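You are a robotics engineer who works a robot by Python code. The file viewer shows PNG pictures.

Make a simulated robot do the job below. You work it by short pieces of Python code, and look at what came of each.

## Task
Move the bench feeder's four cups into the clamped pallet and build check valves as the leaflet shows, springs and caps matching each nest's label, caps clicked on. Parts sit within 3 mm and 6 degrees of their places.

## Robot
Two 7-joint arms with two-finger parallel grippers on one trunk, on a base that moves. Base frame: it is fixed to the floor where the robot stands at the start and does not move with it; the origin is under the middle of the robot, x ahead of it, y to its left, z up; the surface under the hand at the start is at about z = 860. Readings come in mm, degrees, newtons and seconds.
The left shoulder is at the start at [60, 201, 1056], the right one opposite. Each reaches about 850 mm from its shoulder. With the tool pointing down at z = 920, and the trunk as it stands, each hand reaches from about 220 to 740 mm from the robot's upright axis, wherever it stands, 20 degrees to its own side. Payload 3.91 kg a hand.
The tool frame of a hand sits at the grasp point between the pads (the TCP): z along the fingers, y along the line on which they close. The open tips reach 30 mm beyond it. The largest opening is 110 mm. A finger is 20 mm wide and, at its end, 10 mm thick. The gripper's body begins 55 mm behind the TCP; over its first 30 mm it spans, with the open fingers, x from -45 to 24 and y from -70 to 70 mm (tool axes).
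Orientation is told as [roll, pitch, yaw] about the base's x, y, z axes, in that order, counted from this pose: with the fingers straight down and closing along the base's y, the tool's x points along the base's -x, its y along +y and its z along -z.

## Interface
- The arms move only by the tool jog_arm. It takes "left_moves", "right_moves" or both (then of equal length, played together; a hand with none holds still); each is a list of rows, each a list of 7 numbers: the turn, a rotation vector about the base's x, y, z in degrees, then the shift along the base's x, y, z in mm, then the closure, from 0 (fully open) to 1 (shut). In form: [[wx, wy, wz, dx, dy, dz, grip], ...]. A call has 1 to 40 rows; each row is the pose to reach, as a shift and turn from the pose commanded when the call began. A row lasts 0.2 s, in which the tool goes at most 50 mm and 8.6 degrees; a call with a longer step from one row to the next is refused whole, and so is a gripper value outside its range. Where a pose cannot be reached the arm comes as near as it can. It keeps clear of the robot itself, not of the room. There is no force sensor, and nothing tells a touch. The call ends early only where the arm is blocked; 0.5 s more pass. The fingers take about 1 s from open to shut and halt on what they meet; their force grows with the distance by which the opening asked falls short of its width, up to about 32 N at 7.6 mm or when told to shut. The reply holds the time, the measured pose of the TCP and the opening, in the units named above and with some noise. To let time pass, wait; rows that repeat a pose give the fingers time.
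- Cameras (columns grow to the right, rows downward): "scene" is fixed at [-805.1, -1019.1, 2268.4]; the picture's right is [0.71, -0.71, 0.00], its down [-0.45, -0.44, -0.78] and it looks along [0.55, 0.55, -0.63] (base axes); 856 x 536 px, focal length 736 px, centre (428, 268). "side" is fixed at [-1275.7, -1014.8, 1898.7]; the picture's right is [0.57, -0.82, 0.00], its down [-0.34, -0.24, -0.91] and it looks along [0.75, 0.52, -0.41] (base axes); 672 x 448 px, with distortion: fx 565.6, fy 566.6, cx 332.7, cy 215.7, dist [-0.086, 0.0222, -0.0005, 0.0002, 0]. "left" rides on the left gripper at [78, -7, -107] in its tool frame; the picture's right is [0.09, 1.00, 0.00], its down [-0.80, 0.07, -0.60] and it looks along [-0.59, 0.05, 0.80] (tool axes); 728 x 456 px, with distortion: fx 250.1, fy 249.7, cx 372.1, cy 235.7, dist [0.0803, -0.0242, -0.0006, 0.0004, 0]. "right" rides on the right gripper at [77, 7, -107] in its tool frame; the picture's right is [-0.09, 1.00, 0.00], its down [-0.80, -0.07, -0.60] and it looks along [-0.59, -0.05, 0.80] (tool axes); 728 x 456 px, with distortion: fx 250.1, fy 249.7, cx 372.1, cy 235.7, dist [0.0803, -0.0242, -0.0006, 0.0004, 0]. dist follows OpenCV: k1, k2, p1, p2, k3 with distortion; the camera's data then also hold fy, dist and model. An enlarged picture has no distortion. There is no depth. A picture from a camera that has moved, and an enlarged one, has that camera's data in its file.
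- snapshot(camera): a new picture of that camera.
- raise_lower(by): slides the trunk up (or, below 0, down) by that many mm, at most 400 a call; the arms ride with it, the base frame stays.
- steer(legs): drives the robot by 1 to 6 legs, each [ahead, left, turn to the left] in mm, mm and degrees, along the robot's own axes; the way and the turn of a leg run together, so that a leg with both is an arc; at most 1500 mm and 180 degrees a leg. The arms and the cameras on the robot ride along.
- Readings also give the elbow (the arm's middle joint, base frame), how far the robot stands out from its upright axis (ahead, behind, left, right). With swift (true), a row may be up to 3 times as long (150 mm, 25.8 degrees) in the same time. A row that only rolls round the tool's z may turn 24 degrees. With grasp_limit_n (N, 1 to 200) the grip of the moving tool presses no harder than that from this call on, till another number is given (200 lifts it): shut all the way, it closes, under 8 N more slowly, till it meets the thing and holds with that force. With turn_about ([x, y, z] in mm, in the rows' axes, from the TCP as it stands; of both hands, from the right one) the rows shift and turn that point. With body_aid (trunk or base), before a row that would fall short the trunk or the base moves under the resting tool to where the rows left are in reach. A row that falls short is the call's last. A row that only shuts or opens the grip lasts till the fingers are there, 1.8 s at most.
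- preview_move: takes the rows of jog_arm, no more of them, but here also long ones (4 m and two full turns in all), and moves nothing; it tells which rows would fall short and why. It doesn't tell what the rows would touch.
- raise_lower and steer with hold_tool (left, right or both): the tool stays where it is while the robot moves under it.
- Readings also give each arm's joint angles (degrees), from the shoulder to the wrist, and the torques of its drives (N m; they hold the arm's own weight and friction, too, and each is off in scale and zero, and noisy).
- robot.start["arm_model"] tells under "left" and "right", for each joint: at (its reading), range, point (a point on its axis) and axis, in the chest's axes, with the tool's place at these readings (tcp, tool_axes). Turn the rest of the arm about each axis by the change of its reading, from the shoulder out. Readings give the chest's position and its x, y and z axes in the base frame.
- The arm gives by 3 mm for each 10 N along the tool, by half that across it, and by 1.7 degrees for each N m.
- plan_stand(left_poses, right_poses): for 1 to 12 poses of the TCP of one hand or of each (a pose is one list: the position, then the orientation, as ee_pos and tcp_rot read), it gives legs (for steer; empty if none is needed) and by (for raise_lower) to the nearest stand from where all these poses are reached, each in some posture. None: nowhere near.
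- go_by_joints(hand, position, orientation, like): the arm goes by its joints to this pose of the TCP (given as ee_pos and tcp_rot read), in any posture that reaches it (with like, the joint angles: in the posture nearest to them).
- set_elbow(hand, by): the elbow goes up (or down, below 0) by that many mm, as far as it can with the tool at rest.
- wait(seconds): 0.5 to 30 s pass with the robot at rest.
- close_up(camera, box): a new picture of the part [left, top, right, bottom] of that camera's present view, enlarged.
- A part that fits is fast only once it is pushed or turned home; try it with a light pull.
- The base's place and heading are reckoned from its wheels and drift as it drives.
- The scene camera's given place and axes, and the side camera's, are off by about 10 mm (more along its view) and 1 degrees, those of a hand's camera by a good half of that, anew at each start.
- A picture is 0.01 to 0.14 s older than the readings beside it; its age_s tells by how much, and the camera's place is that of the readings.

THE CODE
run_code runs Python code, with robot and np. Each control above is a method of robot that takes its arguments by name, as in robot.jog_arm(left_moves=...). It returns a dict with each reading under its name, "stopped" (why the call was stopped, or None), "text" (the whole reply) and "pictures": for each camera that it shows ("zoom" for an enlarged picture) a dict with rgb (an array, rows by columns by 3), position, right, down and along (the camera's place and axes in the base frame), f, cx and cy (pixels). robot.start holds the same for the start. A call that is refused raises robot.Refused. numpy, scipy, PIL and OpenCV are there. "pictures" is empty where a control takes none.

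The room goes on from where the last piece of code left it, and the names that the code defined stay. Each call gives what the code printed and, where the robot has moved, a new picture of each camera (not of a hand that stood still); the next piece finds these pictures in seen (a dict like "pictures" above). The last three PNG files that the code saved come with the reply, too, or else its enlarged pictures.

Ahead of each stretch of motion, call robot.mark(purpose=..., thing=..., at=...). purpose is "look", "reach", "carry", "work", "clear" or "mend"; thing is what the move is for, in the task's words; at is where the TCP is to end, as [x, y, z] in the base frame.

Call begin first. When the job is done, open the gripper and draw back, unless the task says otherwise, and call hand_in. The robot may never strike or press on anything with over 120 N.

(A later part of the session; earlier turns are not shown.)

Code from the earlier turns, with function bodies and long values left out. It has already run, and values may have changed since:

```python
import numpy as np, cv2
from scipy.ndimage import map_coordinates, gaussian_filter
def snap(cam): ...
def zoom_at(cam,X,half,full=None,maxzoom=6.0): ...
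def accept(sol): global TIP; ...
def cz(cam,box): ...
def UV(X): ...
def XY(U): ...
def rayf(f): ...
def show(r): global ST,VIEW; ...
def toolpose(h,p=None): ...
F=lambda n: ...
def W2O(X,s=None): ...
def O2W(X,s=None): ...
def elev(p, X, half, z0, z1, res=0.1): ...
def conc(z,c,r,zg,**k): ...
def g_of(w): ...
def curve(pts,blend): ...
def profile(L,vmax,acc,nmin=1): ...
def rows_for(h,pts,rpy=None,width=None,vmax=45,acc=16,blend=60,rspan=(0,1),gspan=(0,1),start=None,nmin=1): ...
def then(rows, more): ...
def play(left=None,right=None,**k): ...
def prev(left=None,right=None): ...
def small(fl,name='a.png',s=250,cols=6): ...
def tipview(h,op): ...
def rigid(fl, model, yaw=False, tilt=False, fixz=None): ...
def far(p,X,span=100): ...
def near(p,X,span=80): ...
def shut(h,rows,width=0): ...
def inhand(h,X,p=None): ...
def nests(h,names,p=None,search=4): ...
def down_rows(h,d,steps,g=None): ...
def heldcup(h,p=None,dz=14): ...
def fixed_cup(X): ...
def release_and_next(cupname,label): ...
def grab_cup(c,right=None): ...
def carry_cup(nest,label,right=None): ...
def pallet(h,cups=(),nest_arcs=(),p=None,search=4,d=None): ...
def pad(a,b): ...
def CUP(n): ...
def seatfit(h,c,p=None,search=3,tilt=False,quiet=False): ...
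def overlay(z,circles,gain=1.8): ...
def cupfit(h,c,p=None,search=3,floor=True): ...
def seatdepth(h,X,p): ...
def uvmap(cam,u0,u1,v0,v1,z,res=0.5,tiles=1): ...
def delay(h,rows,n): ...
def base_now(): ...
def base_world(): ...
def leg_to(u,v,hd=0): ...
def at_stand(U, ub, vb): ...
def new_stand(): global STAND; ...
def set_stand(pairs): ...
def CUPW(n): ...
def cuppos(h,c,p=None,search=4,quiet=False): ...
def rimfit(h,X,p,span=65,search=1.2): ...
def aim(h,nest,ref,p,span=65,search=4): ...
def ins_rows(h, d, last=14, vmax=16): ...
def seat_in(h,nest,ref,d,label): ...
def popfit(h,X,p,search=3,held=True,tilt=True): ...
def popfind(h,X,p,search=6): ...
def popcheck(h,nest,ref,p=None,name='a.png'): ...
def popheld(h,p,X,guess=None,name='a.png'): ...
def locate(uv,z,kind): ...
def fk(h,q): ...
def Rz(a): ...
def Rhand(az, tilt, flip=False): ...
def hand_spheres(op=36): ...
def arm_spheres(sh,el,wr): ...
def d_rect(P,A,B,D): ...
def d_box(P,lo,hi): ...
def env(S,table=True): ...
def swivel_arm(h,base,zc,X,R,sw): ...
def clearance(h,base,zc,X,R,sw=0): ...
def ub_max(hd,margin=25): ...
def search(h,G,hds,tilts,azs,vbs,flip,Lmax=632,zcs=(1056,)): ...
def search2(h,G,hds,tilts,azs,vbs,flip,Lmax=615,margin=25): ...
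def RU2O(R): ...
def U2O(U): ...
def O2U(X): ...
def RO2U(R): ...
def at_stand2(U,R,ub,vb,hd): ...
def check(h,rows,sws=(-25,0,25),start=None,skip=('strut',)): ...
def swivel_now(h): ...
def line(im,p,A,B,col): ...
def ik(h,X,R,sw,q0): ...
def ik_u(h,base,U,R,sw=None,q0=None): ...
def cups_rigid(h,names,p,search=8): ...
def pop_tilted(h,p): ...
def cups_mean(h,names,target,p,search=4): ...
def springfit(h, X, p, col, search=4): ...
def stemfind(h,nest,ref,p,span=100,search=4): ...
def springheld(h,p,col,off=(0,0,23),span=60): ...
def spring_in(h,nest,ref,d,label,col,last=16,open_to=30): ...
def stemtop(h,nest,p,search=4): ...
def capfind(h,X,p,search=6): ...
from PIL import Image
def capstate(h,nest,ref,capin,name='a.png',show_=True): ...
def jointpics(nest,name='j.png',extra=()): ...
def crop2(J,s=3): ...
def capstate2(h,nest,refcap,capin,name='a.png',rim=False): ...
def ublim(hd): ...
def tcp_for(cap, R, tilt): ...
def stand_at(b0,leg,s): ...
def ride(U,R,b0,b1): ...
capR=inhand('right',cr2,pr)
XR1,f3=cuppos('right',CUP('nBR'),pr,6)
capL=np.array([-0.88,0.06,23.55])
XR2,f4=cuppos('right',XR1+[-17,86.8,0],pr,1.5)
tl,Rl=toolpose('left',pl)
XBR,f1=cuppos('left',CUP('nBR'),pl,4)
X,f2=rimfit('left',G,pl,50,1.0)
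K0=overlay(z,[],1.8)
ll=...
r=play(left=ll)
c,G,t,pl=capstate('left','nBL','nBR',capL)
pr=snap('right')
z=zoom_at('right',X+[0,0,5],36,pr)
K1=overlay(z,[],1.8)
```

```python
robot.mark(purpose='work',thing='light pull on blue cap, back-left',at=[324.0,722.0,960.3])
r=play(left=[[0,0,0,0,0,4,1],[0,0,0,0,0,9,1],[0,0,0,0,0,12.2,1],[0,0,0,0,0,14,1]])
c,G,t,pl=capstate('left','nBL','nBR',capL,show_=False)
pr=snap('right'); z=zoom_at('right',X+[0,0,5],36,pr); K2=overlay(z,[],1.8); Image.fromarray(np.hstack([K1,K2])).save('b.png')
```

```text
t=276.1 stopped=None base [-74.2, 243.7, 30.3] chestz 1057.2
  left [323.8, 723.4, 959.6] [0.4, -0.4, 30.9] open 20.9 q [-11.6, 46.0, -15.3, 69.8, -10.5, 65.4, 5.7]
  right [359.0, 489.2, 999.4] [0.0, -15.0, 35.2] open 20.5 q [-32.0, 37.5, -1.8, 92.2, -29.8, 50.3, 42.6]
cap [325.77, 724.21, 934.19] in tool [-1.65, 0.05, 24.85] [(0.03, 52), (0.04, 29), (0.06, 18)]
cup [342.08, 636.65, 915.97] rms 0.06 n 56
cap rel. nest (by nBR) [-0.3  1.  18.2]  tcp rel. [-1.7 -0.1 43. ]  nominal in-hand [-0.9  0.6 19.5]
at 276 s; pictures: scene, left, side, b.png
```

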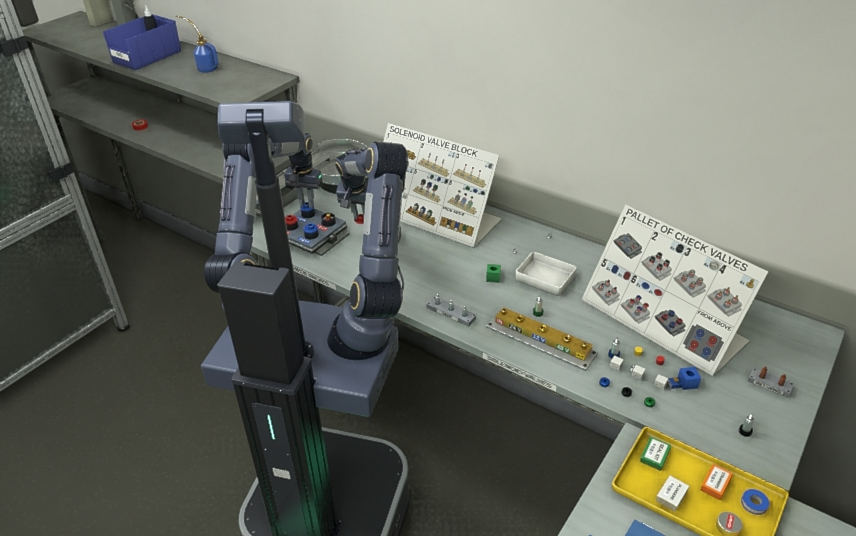

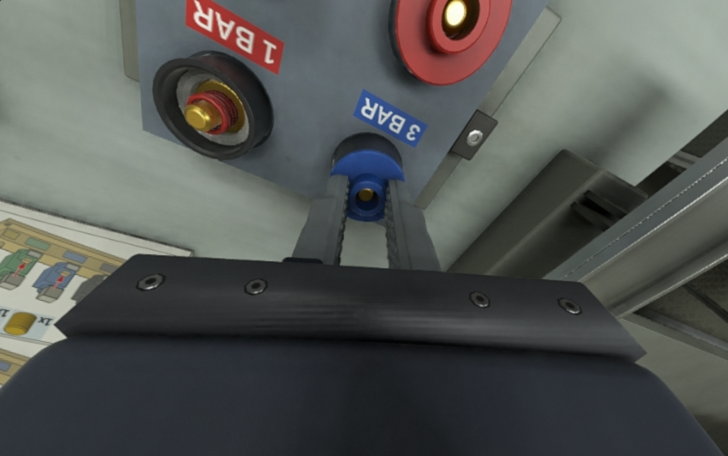

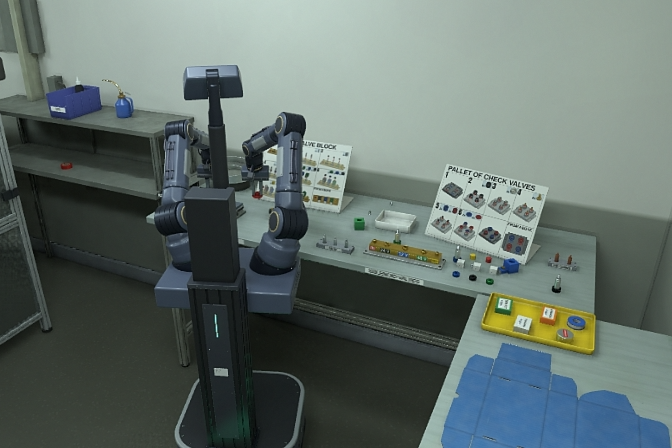

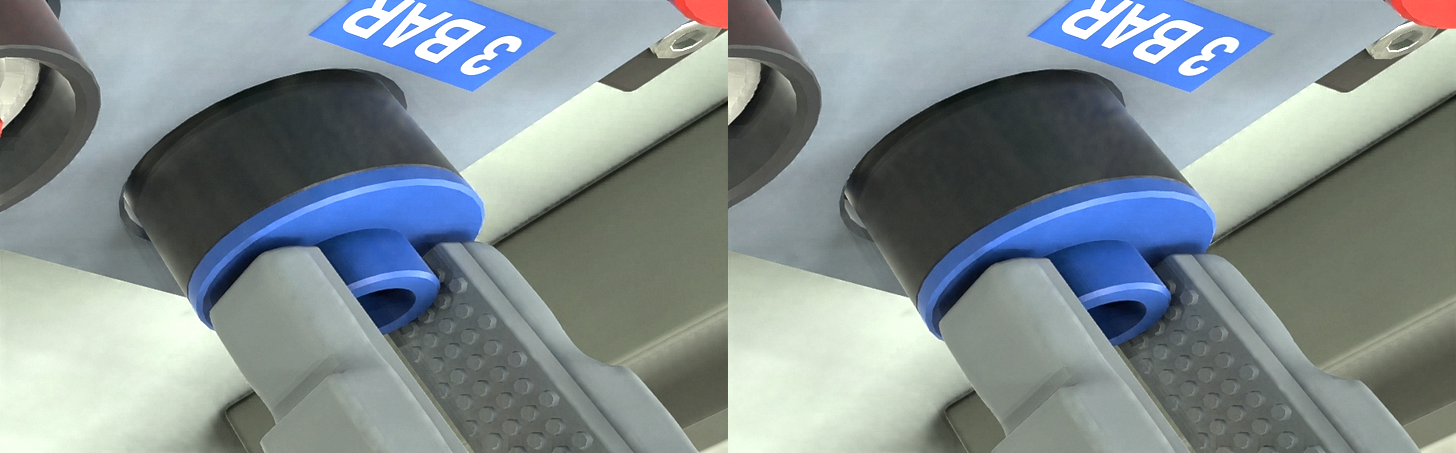

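```python
g=g_of(44)
robot.mark(purpose='work',thing='seat back-left valve in its nest',at=[324.0,722.0,956.5])
r=play(left=[[0,0,0,0,0,-2.8,1],[0,0,0,0,0,-4.7,1],[0,0,0,0,0,-4.7,g]])
tl,Rl=toolpose('left'); tr,Rr=toolpose('right')
PKL=U2O(np.array([395,790,1035.]))
H=CUP('nBR')+[0,0,42.6]-Rr@capR
ll=rows_for('left',[tl+[0,0,60],PKL],vmax=40,acc=14,blend=30)
rr=rows_for('right',[H+[4,-25,14],H],vmax=30,acc=9,blend=30)
check('left',ll); check('right',rr)
rr=delay('right',rr,3); ll,rr=pad(ll,rr)
print(np.round([np.linalg.norm(tl+np.array(a[3:6])-tr-np.array(b[3:6])) for a,b in zip(ll,rr)]))
print(np.round([O2U(tr+np.array(b[3:6])) for b in rr])); print(np.round([O2U(tl+np.array(b[3:6])) for b in ll])); prev(left=ll,right=rr)
```

```text
t=277.2 stopped=None base [-74.2, 243.7, 30.3] chestz 1057.3
  left [323.7, 723.8, 954.9] [0.4, -0.3, 30.9] open 43.8 q [-11.4, 46.5, -15.3, 69.9, -10.4, 64.9, 5.7]
  right [358.9, 489.2, 999.1] [0.0, -14.9, 35.2] open 20.5 q [-32.0, 37.6, -1.8, 92.2, -29.8, 50.3, 42.6]
left clearances {} max reach 573 rows 8
right clearances {} max reach 562 rows 8
[238. 235. 248. 273. 290. 299. 291. 272. 250. 238. 233.]
[[ 442.  422. 1000.]
 [ 442.  422. 1000.]
 [ 442.  422. 1000.]
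 [ 442.  429. 1000.]
 [ 442.  444. 1000.]
 [ 443.  468.  999.]
 [ 443.  497.  998.]
 [ 443.  525.  996.]
 [ 443.  549.  992.]
 [ 444.  563.  985.]
 [ 444.  568.  982.]]
[[ 447.  657.  964.]
 [ 447.  657.  985.]
 [ 443.  670. 1013.]
 [ 430.  700. 1021.]
 [ 418.  732. 1026.]
 [ 406.  762. 1031.]
 [ 398.  782. 1034.]
 [ 395.  790. 1035.]
 [ 395.  790. 1035.]
 [ 395.  790. 1035.]
 [ 395.  790. 1035.]]
preview: every row is in reach
at 277 s; pictures: scene, left, side
```

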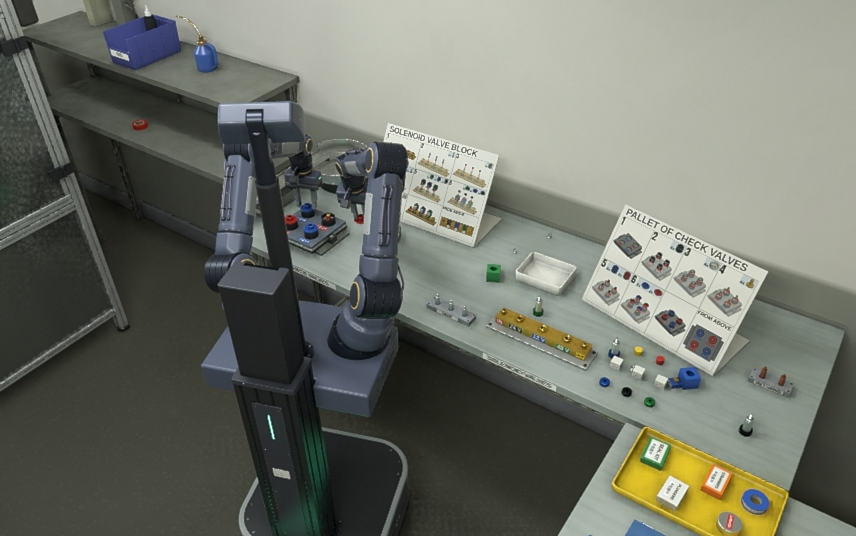

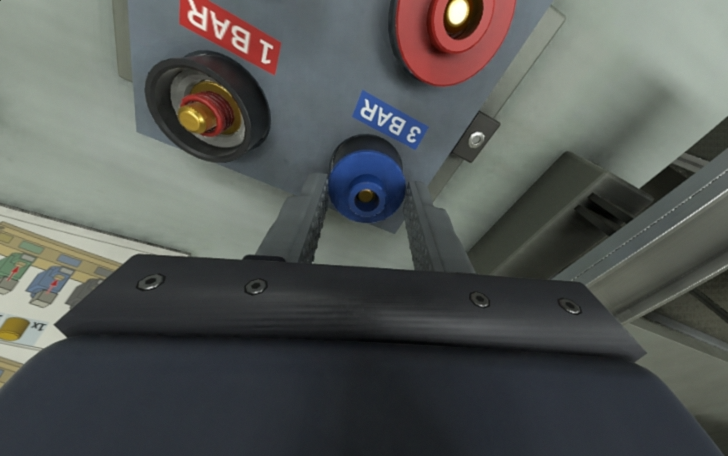

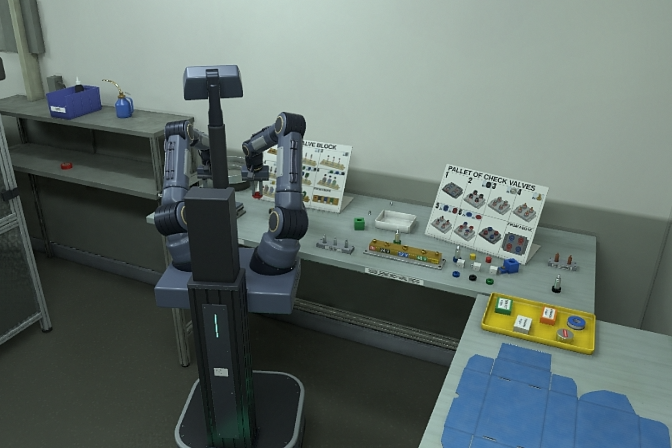

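```python
robot.mark(purpose='carry',thing='red cap to back-right nest (left hand draws back)',at=[float(x) for x in CUP('nBR')+[0,0,16.3]-Rr@capR])
r=play(left=ll,right=rr)
pr=snap('right'); pl=snap('left'); tr,Rr=toolpose('right',pr)
c2,f2=capfind('right',tr+Rr@capR,pr,search=2)
cFR,f3=capfind('right',CUP('nFR')+[0,0,16.3],pr,search=4)
cBL,f5=capfind('right',CUP('nBL')+[0,0,16.3],pr,search=4)
G1=cFR-[0,0,16.3]+CUP('nBR')-CUP('nFR'); G2=cBL-[0,0,16.3]+CUP('nBR')-CUP('nBL'); print(G1,G2)
G=0.5*(G1+G2)
X,f4=rimfit('right',G,pr,75,1.3); print(X,'cap-cup',tr+Rr@capR-X)
f4=f4 if isinstance(f4,list) else [f4]
small(f2+f3+f5+f4,'a.png',cols=5,s=260)
z=zoom_at('right',X+[0,0,12],36,pr); Image.fromarray(overlay(z,[(X+[0,0,.9],22.9,(255,255,0)),(c2,6.9,(255,255,0)),(c2-[0,0,11],22.0,(0,255,0)),(c2-[0,0,15.4],22.8,(255,0,255))],1.5)).save('b.png')
z=zoom_at('left',X+[0,0,20],45,pl); Image.fromarray(overlay(z,[],1.6)).save('c.png')
```

```text
t=279.8 stopped=None base [-74.2, 243.7, 30.3] chestz 1058.0
  left [249.4, 844.5, 1034.1] [0.3, -0.3, 30.9] open 43.8 q [0.9, 40.2, -15.9, 57.0, -9.9, 79.1, -10.7]
  right [334.0, 633.5, 981.4] [-0.1, -15.0, 35.2] open 20.5 q [-39.0, 60.1, -0.3, 61.7, -27.3, 60.7, 45.6]
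cap [340.79, 638.45, 957.84] in tool [-0.65, -0.14, 24.25] [(0.02, 63), (0.12, 29), (0.03, 15)]
cap [260.24, 621.06, 933.16] in tool [79.11, 31.81, 28.49] [(0.05, 67), (0.11, 31), (0.06, 34)]
cap [325.56, 723.18, 933.08] in tool [-29.17, 78.04, 57.4] [(0.03, 72), (0.05, 34), (0.07, 35)]
[342.8 636.3 916.9] [341.6 636.6 916.8]
rim C=[343.34, 636.3, 917.73] r=22.88 rms=0.09 n=24
[343.3 636.3 916.8] cap-cup [-2.5  2.1 41. ]
at 280 s; pictures: scene, right, left, side, a.png, b.png, c.png
```

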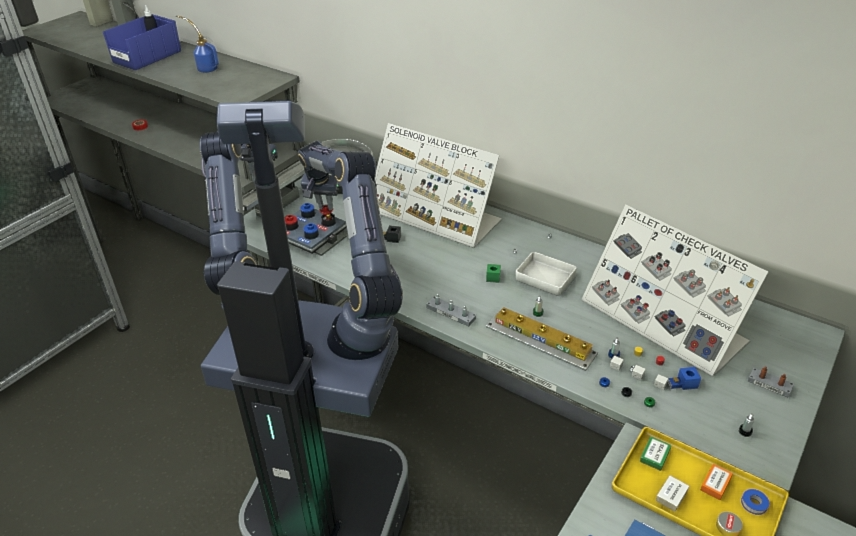

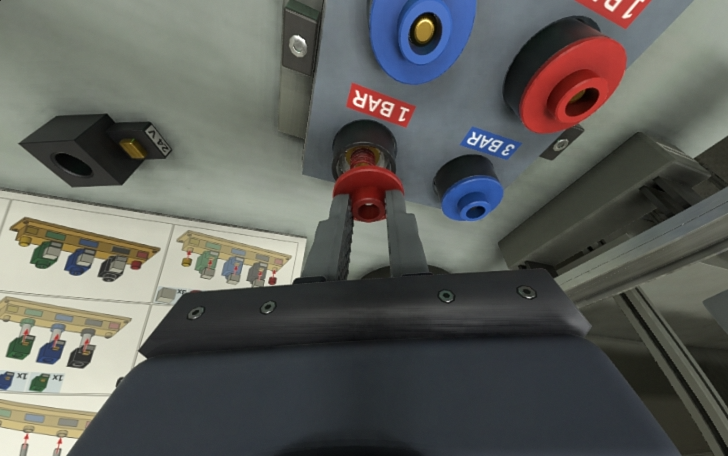

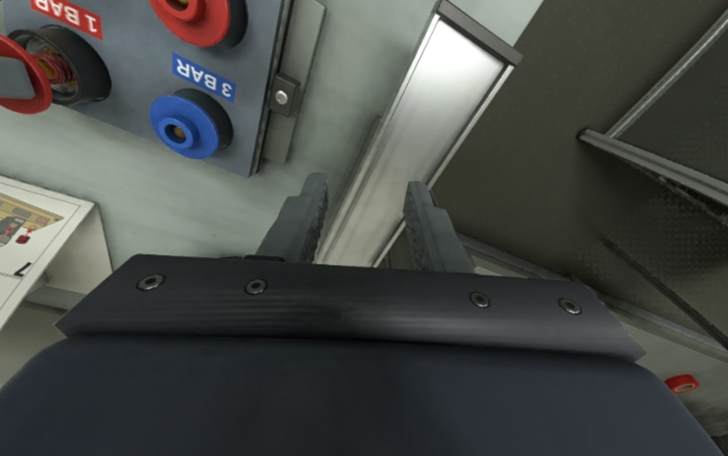

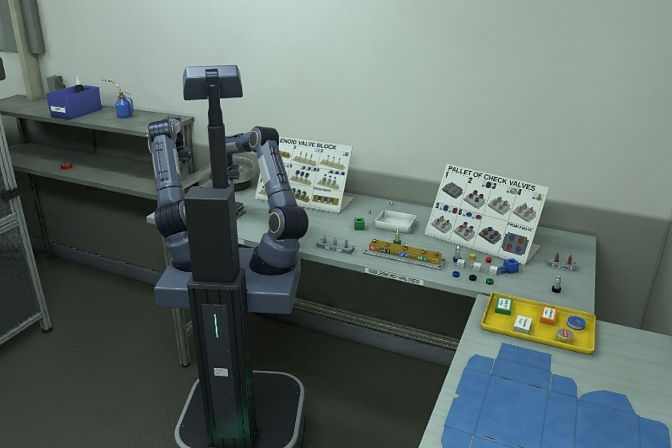

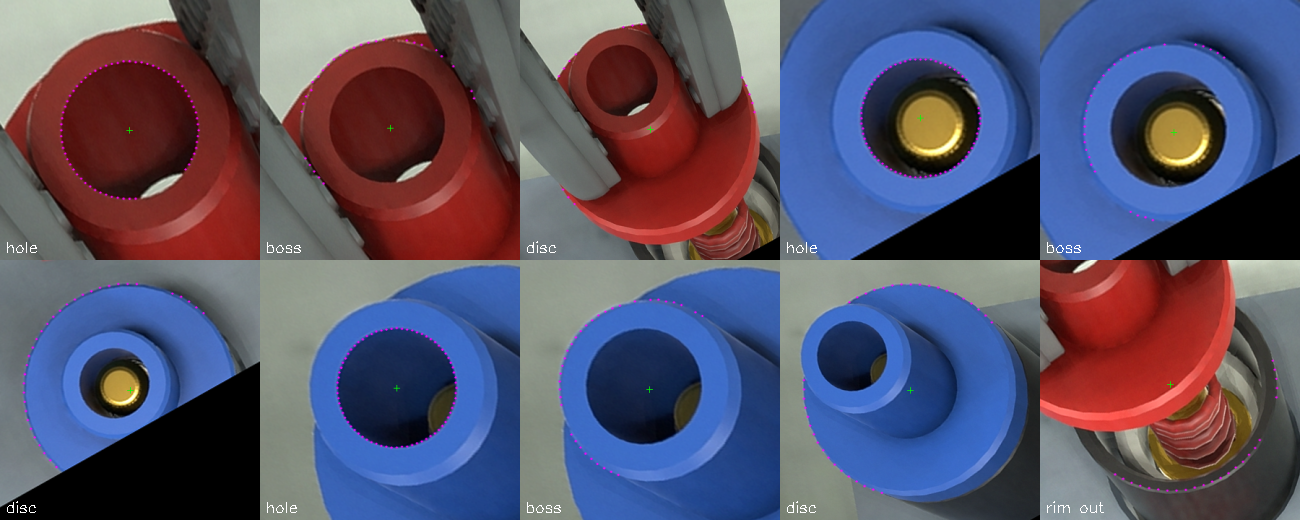

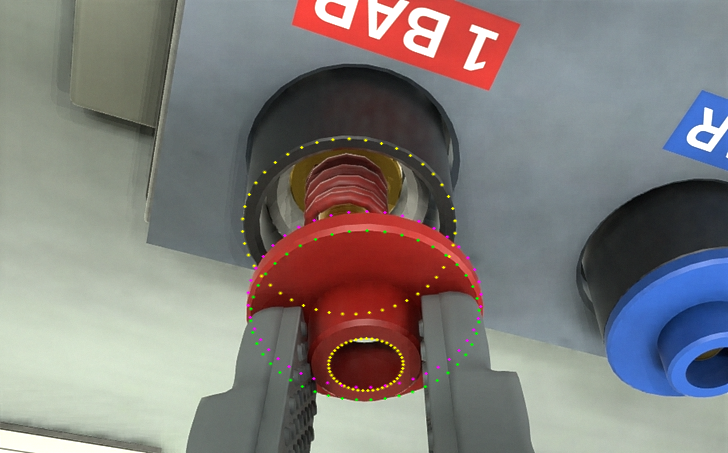

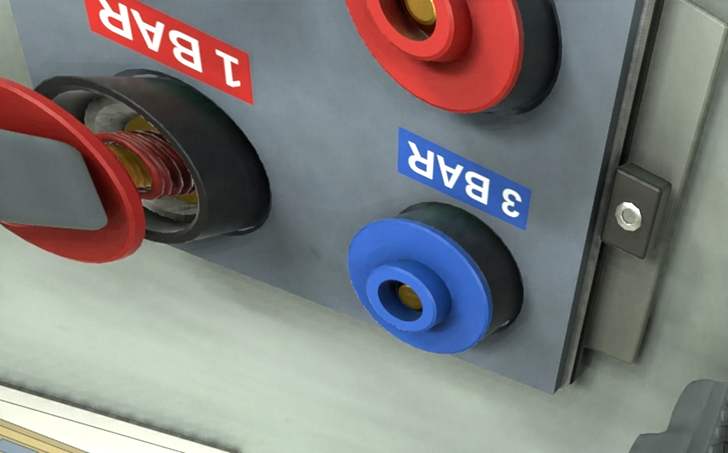

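```python
rr=[[0,0,0,1.0,-0.9,-2.5,1],[0,0,0,2.2,-2.0,-7,1],[0,0,0,2.5,-2.3,-11.5,1],[0,0,0,2.5,-2.3,-14.8,1],[0,0,0,2.4,-2.2,-17,1],[0,0,0,2.4,-2.2,-18,1]]
r=play(right=rr); print(r['right_joint torques'])
pr=snap('right'); pl=snap('left'); tr,Rr=toolpose('right',pr)
c2,f2=capfind('right',tr+Rr@capR,pr,search=2)
cBL,f5=capfind('right',CUP('nBL')+[0,0,16.3],pr,search=4)
G=cBL-[0,0,16.3]+CUP('nBR')-CUP('nBL')+[1.5,-0.4,0]
X,f4=rimfit('right',G,pr,70,1.1); print(X,'cap-G',tr+Rr@capR-G,'cap-cup',tr+Rr@capR-X)
z=zoom_at('right',X+[0,0,5],30,pr); Image.fromarray(overlay(z,[(X+[0,0,.9],22.9,(255,255,0))],1.7)).save('b.png')
z=zoom_at('left',X+[0,0,5],30,pl); K0=overlay(z,[],1.8); Image.fromarray(K0).save('c.png')
```

```text
t=281.2 stopped=None base [-74.2, 243.7, 30.3] chestz 1058.0
  left [249.5, 844.5, 1034.0] [0.3, -0.3, 30.9] open 43.8 q [0.9, 40.2, -15.9, 57.0, -9.9, 79.1, -10.8]
  right [337.6, 632.1, 965.0] [-0.1, -14.9, 35.2] open 20.5 q [-38.4, 60.9, -0.7, 63.4, -27.7, 58.2, 45.9]
[-4.66, -19.72, 0.86, -5.92, -0.2, -0.3, -0.04]
cap [343.74, 636.1, 941.33] in tool [-0.74, -0.17, 24.43] [(0.02, 72), (0.09, 22), (0.04, 15)]
cap [325.58, 723.61, 934.21] in tool [-33.04, 81.93, 40.35] [(0.02, 72), (0.12, 39), (0.07, 32)]
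rim C=[343.33, 636.84, 918.79] r=22.88 rms=0.11 n=27
[343.3 636.8 917.9] cap-G [ 0.5 -0.6 23.6] cap-cup [ 0.3 -0.8 23.6]
at 281 s; pictures: scene, right, side, b.png, c.png
```

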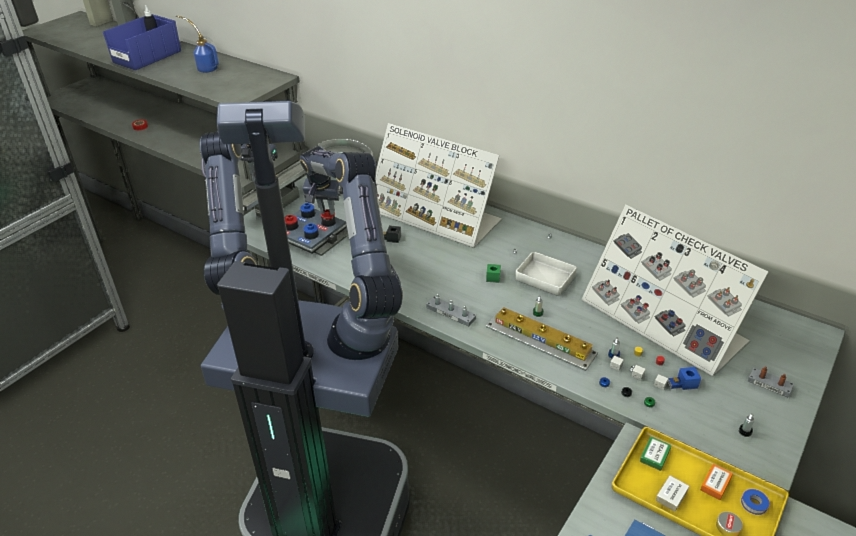

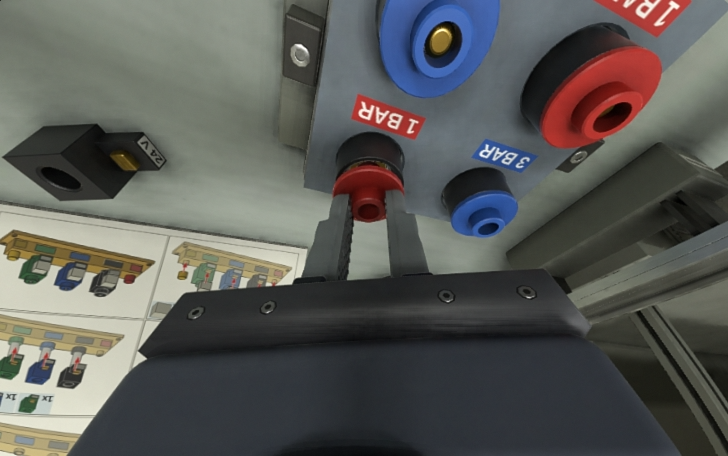

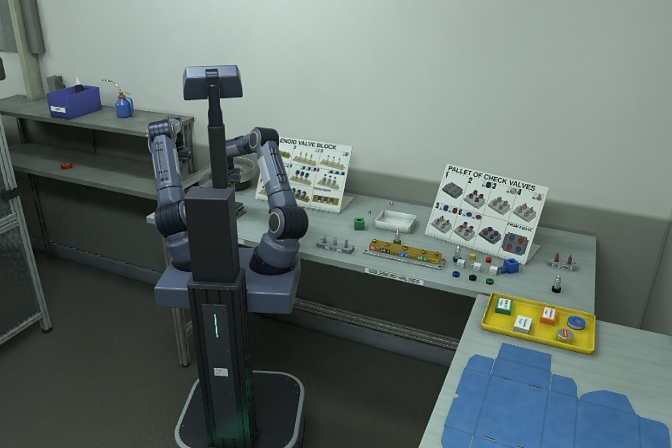

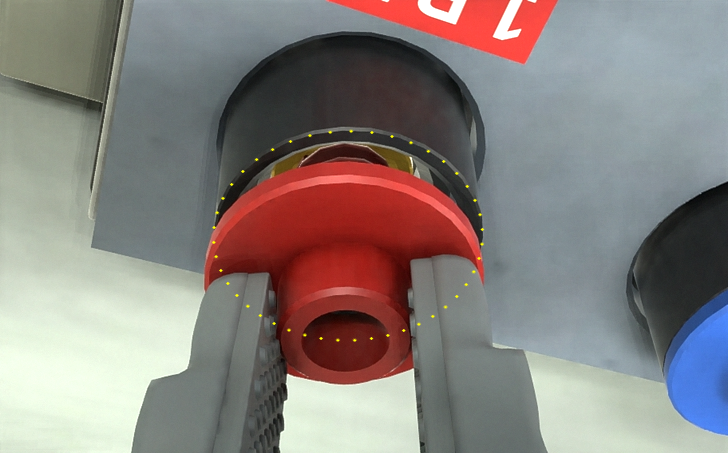

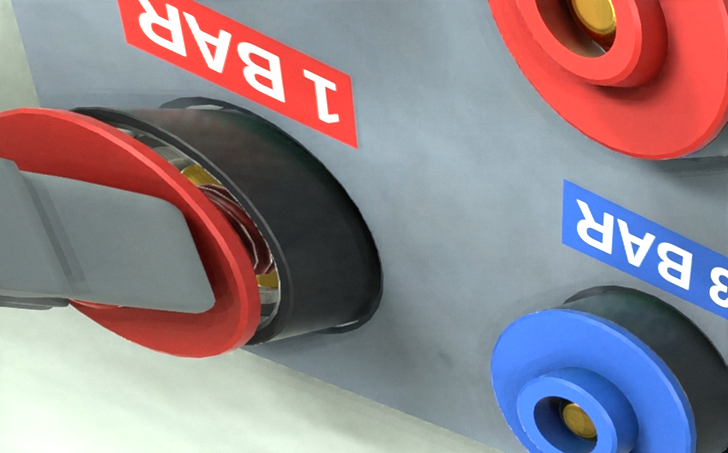

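```python
robot.mark(purpose='work',thing='press red cap home on back-right cup',at=[337.3,632.8,957.5])
rr=[[0,0,0,-0.3,0.6,-2,1],[0,0,0,-0.35,0.7,-5,1],[0,0,0,-0.25,0.8,-8.5,1],[0,0,0,0.1,1.0,-12,1],[0,0,0,0.45,1.25,-15.5,1],[0,0,0,0.65,1.4,-17.8,1]]
r=play(right=rr); print(r['right_joint torques'])
c,G,t,pr=capstate2('right','nBR','nBL',capR)
pl=snap('left'); z=zoom_at('left',X+[0,0,5],30,pl); K1=overlay(z,[],1.8); Image.fromarray(K1).save('c.png')
zr1=overlay(zoom_at('right',X+[0,0,5],30,pr),[],1.7)
```

```text
t=282.6 stopped=None base [-74.2, 243.6, 30.3] chestz 1056.4
  left [248.5, 844.1, 1034.3] [0.5, -0.3, 30.8] open 43.8 q [1.0, 40.4, -15.8, 56.8, -9.8, 79.1, -10.8]
  right [334.6, 632.3, 957.4] [0.0, -15.2, 35.1] open 20.9 q [-38.3, 61.7, -1.0, 63.4, -27.8, 57.1, 46.2]
[-1.94, -8.22, -0.38, -2.6, 0.09, -0.88, -0.01]
cap [343.2, 636.8, 934.32] in tool [-0.66, -0.15, 24.29] [(0.02, 72), (0.07, 27), (0.07, 17)]
cap [325.96, 723.43, 934.33] in tool [-35.09, 80.67, 33.47] [(0.03, 72), (0.12, 39), (0.07, 30)]
cap rel. nest (by nBL cap) [ 1.2 -0.  16.3]  tcp rel. [-4.6 -3.9 39.6]  nominal in-hand [ 1.2 -0.  16.3]
at 283 s; pictures: scene, right, side, a.png, c.png
```

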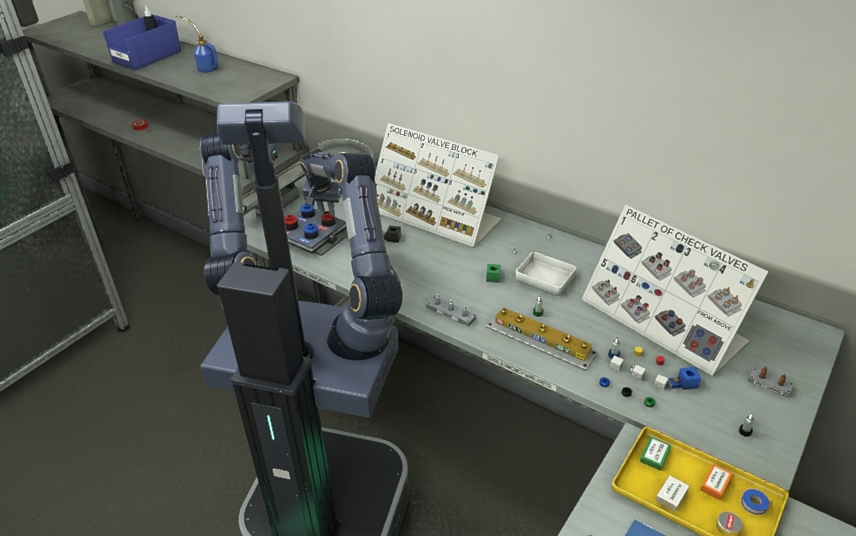

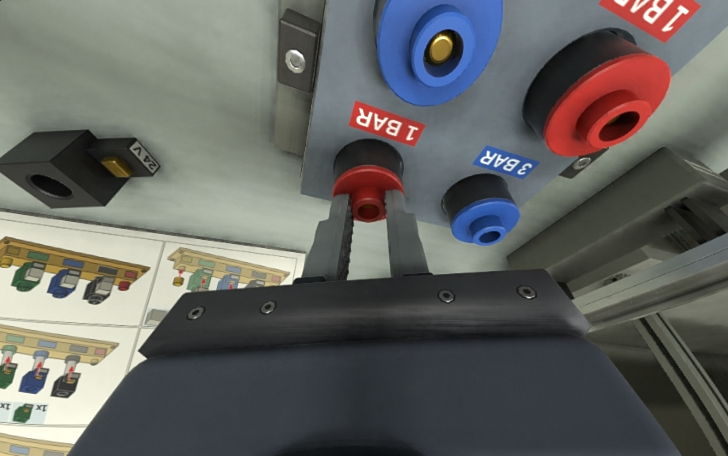

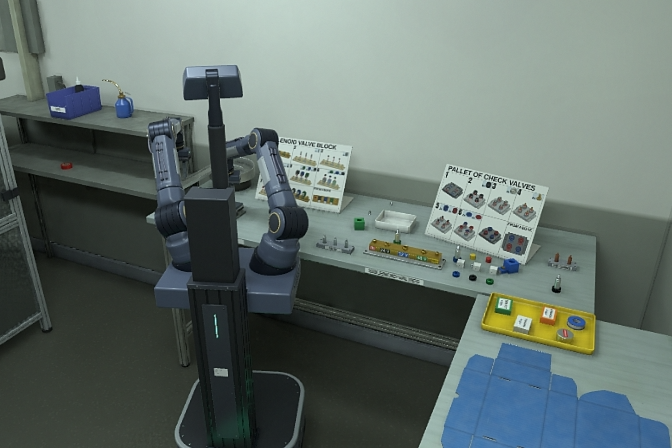

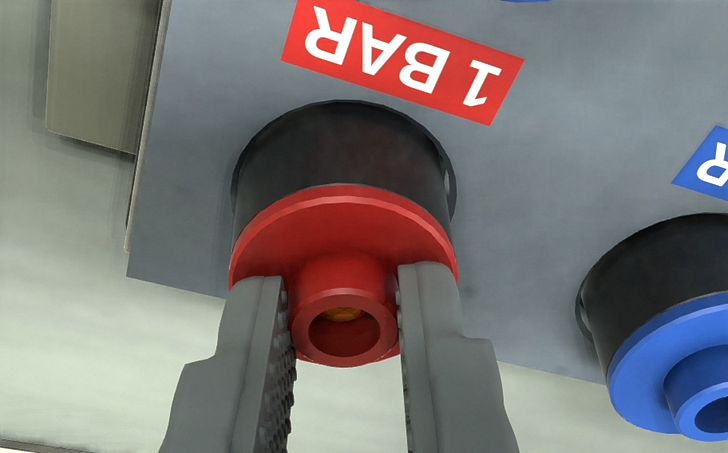

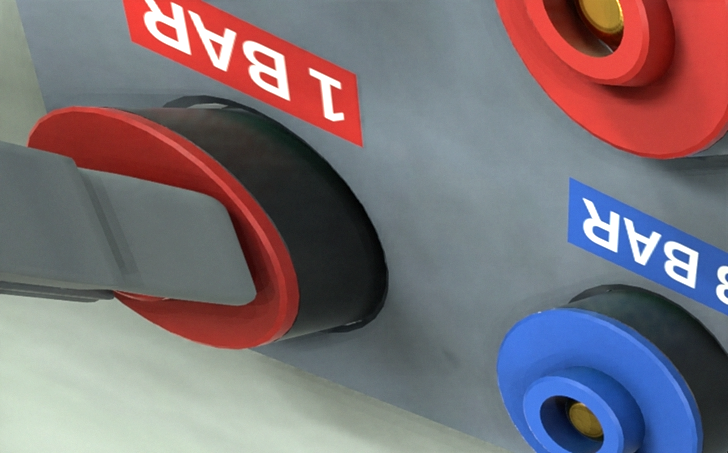

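```python
robot.mark(purpose='work',thing='light pull on red cap, back-right',at=[336.5,632.5,961.0])
r=play(right=[[0,0,0,-0.4,-0.25,4,1],[0,0,0,-0.85,-0.6,9,1],[0,0,0,-1.0,-0.7,12.2,1],[0,0,0,-1.0,-0.7,14,1]])
c,G,t,pr=capstate2('right','nBR','nBL',capR)
pl=snap('left'); z=zoom_at('left',X+[0,0,5],30,pl); K2=overlay(z,[],1.8)
zr2=overlay(zoom_at('right',X+[0,0,5],30,pr),[],1.7)
Image.fromarray(np.vstack([np.hstack([K1,K2]),np.hstack([zr1,zr2])])).save('c.png')
```

```text
t=283.7 stopped=None base [-74.2, 243.8, 30.3] chestz 1057.1
  left [247.7, 842.9, 1035.1] [0.4, -0.2, 30.9] open 43.8 q [0.9, 40.1, -15.9, 57.0, -9.9, 79.1, -10.8]
  right [336.4, 633.0, 959.8] [0.0, -14.9, 35.0] open 20.9 q [-38.5, 61.3, -0.9, 63.2, -27.6, 57.9, 46.0]
cap [343.2, 636.97, 936.73] in tool [-0.62, -0.11, 24.29] [(0.03, 72), (0.07, 25), (0.05, 15)]
cap [326.07, 722.91, 933.12] in tool [-33.83, 80.11, 36.71] [(0.03, 72), (0.12, 39), (0.08, 33)]
cap rel. nest (by nBL cap) [ 1.1  0.7 19.9]  tcp rel. [-4.6 -3.1 43.2]  nominal in-hand [ 1.1  0.7 20. ]
at 284 s; pictures: scene, right, side, a.png, c.png
```

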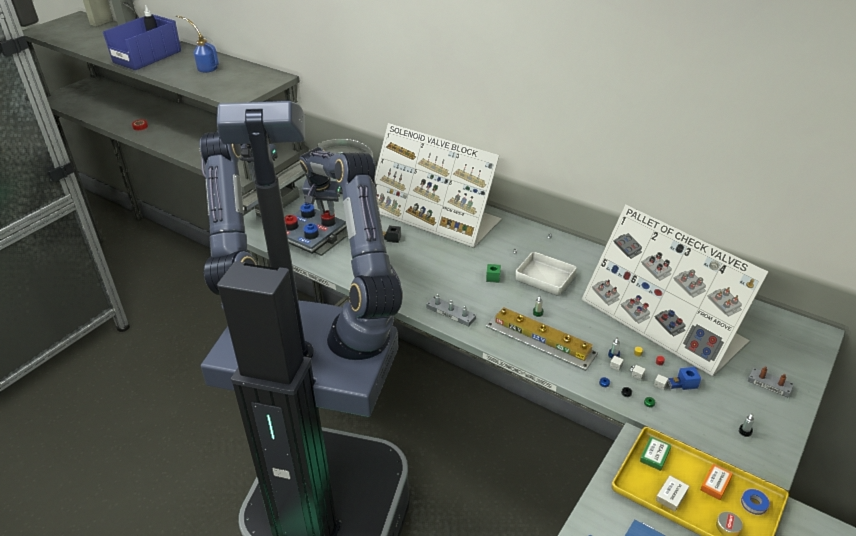

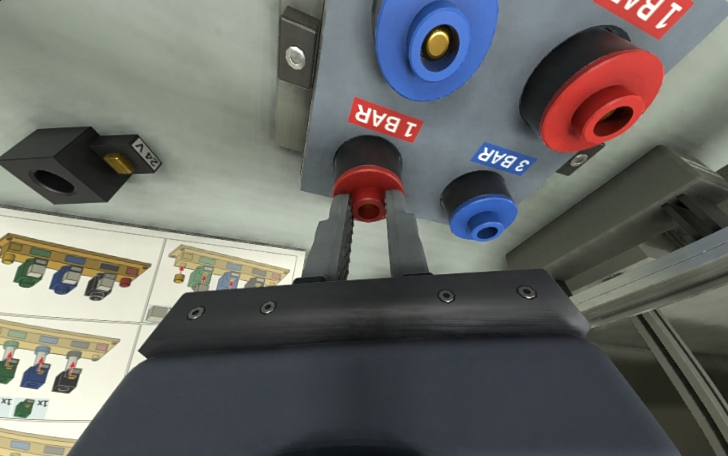

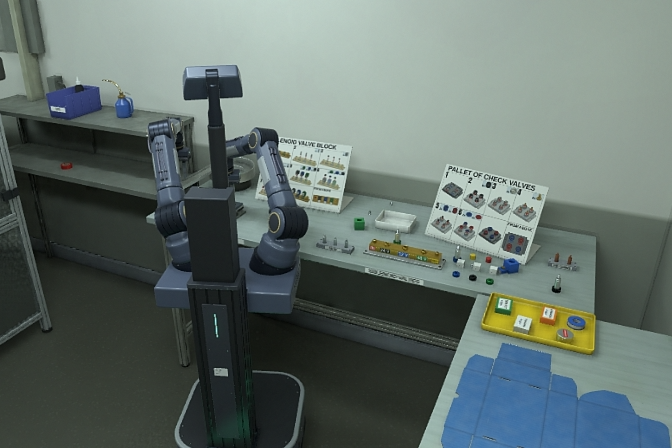

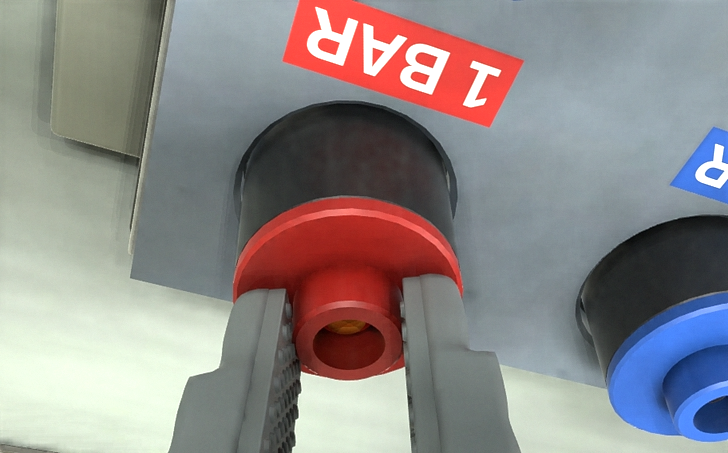

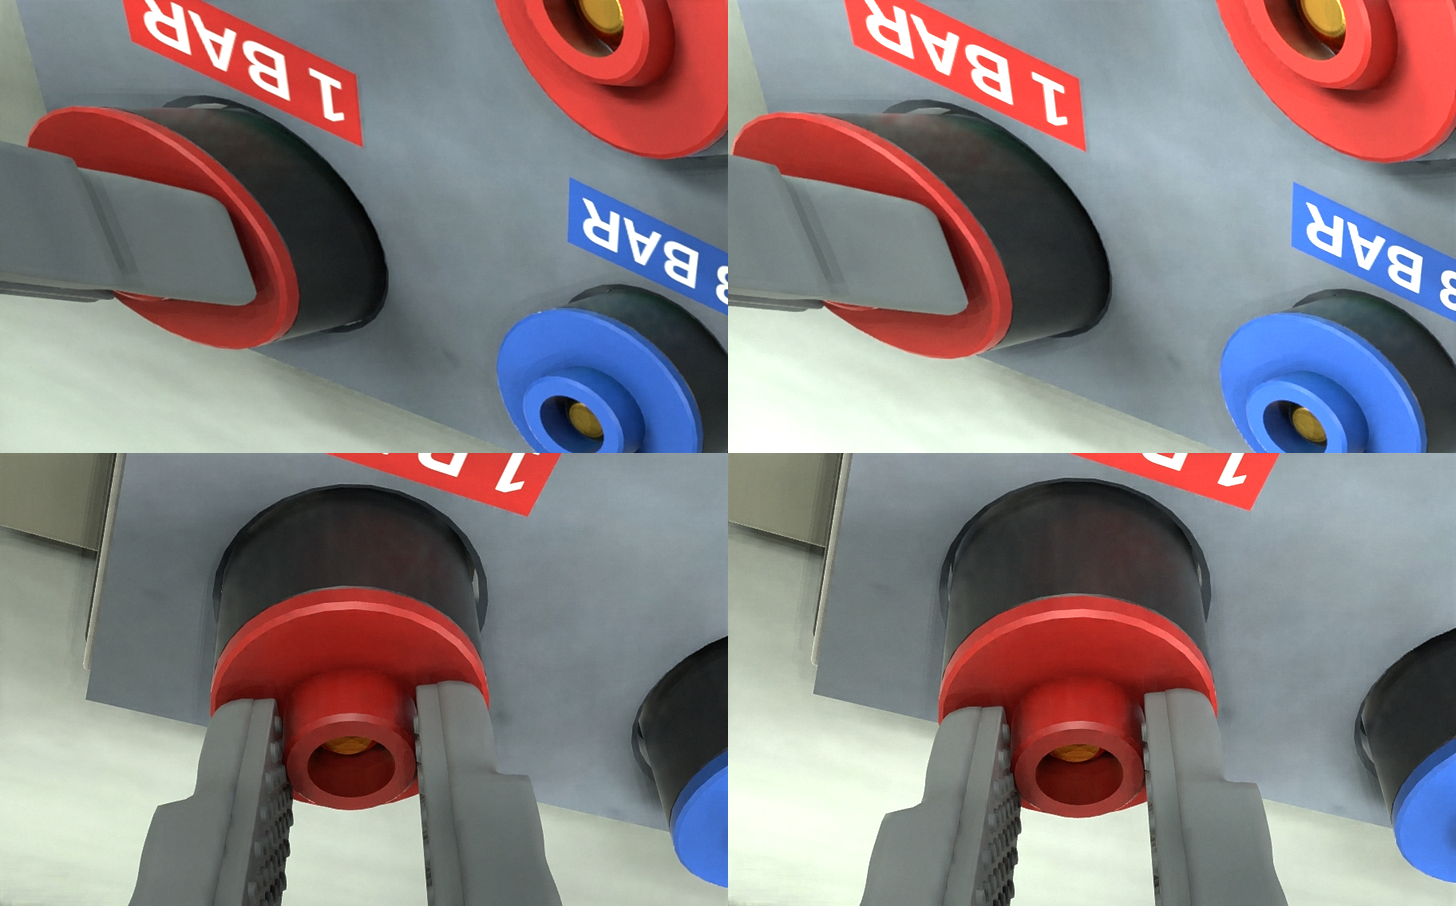

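```python
g=g_of(44)
robot.mark(purpose='work',thing='seat back-right valve in its nest',at=[336.4,632.7,956.5])
r=play(right=[[0,0,0,0,-0.2,-2.8,1],[0,0,0,0.1,-0.3,-4.8,1]])
END_R=U2O(np.array([385,500,1075.])); END_L=U2O(np.array([345,765,1085.]))
robot.mark(purpose='clear',thing='finished pallet of check valves',at=[float(x) for x in END_R])
r=play(right=[[0,0,0,0,0,0,g]])
tl,Rl=toolpose('left'); tr,Rr=toolpose('right')
rr=rows_for('right',[tr-55*Rr[:,2],END_R],width=80,gspan=(0.4,1),vmax=35,acc=12,blend=30)
ll=rows_for('left',[END_L],width=80,vmax=22,acc=8)
ll,rr=pad(ll,rr)
print(np.round([np.linalg.norm(tl+np.array(a[3:6])-tr-np.array(b[3:6])) for a,b in zip(ll,rr)]))
r=play(left=ll,right=rr)
```

```text
t=284.3 stopped=None base [-74.2, 243.7, 30.3] chestz 1057.2
  left [247.7, 842.8, 1035.2] [0.4, -0.2, 30.9] open 43.8 q [0.9, 40.1, -15.9, 57.1, -9.9, 79.1, -10.8]
  right [335.6, 633.0, 956.6] [0.1, -15.0, 35.0] open 20.9 q [-38.5, 61.5, -1.0, 63.7, -27.7, 57.2, 46.2]
t=285.5 stopped=None base [-74.2, 243.7, 30.3] chestz 1057.2
  left [247.8, 842.8, 1035.0] [0.4, -0.2, 30.9] open 43.8 q [0.9, 40.1, -15.9, 57.0, -9.9, 79.1, -10.8]
  right [336.4, 632.3, 956.6] [0.0, -15.0, 35.0] open 43.8 q [-38.4, 61.6, -1.0, 63.7, -27.7, 57.1, 46.2]
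[241. 237. 236. 244. 256. 264. 268.]
t=287.3 stopped=None base [-74.2, 243.7, 30.3] chestz 1057.1
  left [203.2, 808.7, 1084.8] [0.1, -0.2, 30.9] open 80.0 q [-3.3, 27.9, -16.6, 68.3, -12.3, 80.6, -9.1]
  right [288.9, 554.5, 1073.7] [-0.1, -14.7, 35.2] open 79.7 q [-43.9, 40.3, -0.3, 78.7, -26.0, 65.3, 48.1]
at 287 s; pictures: scene, right, left, side
```

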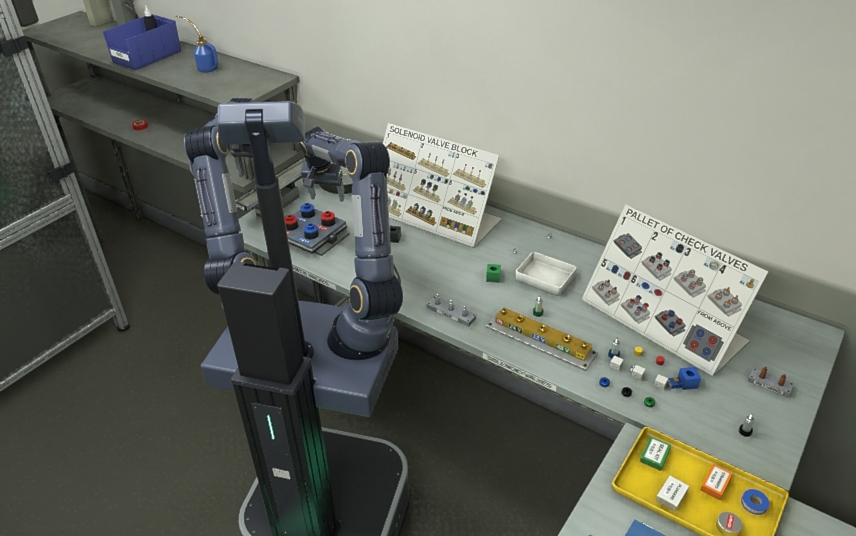

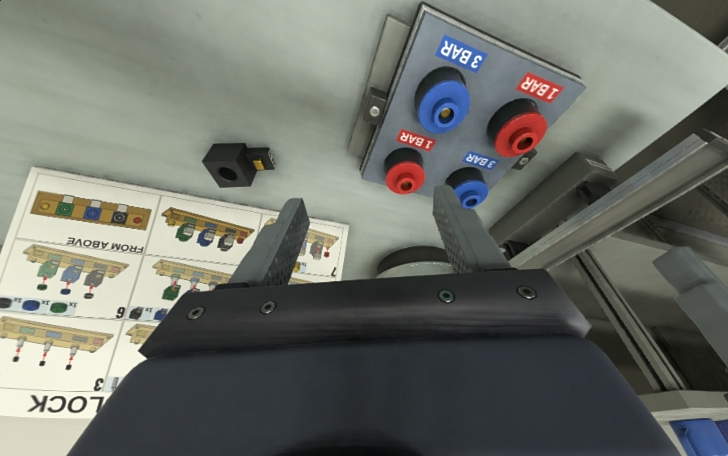

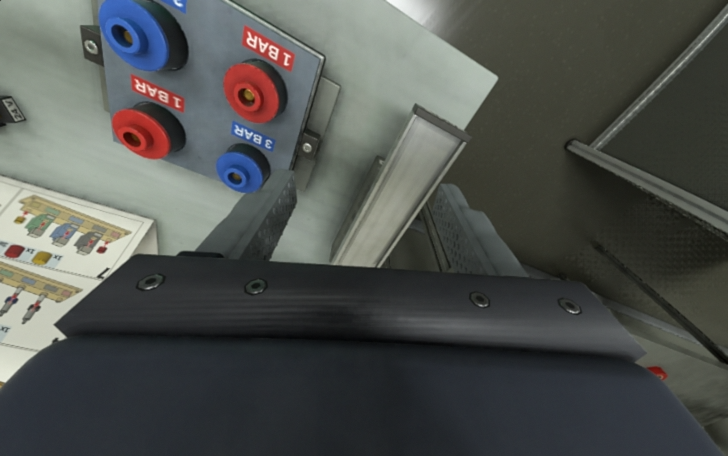

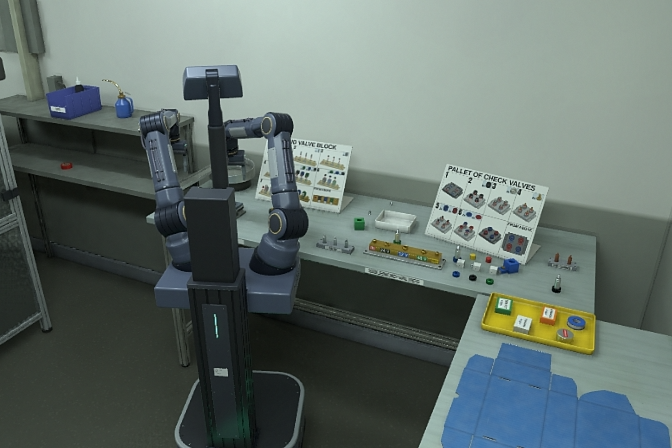

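```python
pl=snap('left'); pr=snap('right')
for h,p in (('left',pl),('right',pr)):
    D=[]
    for n in ('nFL','nFR','nBL','nBR'):
        c,f=capfind(h,CUP(n)+[0,0,16.3],p,search=4); D.append(c-CUP(n)-[0,0,16.3])
    D=np.array(D); print(h,'offsets',np.round(D,1).tolist(),'less mean',np.round(D-D.mean(0),1).tolist())
ctr=np.mean([CUP(n) for n in ('nFL','nFR','nBL','nBR')],0)
a=overlay(zoom_at('right',ctr,85,pr),[],1.4); b=overlay(zoom_at('scene',O2W(ctr),85,snap('scene')),[],1.6)
b=cv2.resize(b,(int(b.shape[1]*a.shape[0]/b.shape[0]),a.shape[0]))
Image.fromarray(np.hstack([a,b])).save('a.png')
s0=np.asarray(robot.start['pictures']['scene']['rgb']).astype(np.uint8); s1=np.asarray(snap('scene')['rgb']).astype(np.uint8)
Image.fromarray(np.hstack([s0,s1])).save('b.png')
df=np.abs(gaussian_filter(s0.astype(float),(1,1,0))-gaussian_filter(s1.astype(float),(1,1,0))).max(2)
Image.fromarray(np.clip(df*4,0,255).astype(np.uint8)).save('c.png')
```

```text
cap [241.65, 707.11, 935.34] in tool [18.73, -107.03, 150.78] [(0.05, 58), (0.13, 32), (0.06, 45)]
cap [257.56, 620.12, 935.05] in tool [49.73, -189.85, 151.0] [(0.04, 72), (0.1, 39), (0.1, 40)]
cap [323.28, 722.25, 934.16] in tool [-59.1, -135.94, 152.23] [(0.04, 69), (0.06, 37), (0.07, 41)]
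cap [339.46, 636.19, 935.29] in tool [-28.81, -218.1, 151.02] [(0.04, 72), (0.06, 35), (0.06, 44)]
left offsets [[-1.3, -1.9, 2.6], [-1.4, -2.4, 2.4], [-2.2, -2.1, 1.4], [-2.1, -1.5, 2.6]] less mean [[0.5, 0.1, 0.4], [0.3, -0.4, 0.1], [-0.5, -0.1, -0.8], [-0.3, 0.4, 0.3]]
cap [244.49, 707.83, 934.48] in tool [-14.04, 150.13, 148.92] [(0.03, 72), (0.05, 34), (0.07, 44)]
cap [260.09, 621.08, 934.49] in tool [21.91, 70.23, 139.35] [(0.03, 61), (0.13, 31), (0.05, 41)]
cap [325.32, 723.26, 934.6] in tool [-86.58, 116.21, 167.84] [(0.03, 72), (0.05, 27), (0.05, 20)]
cap [342.13, 637.08, 934.32] in tool [-51.83, 36.07, 158.89] [(0.04, 72), (0.03, 36), (0.05, 42)]
right offsets [[1.6, -1.2, 1.8], [1.1, -1.4, 1.8], [-0.2, -1.1, 1.9], [0.6, -0.6, 1.6]] less mean [[0.8, -0.1, 0.0], [0.4, -0.3, 0.0], [-1.0, 0.0, 0.1], [-0.2, 0.4, -0.2]]
at 287 s; pictures: a.png, b.png, c.png
```

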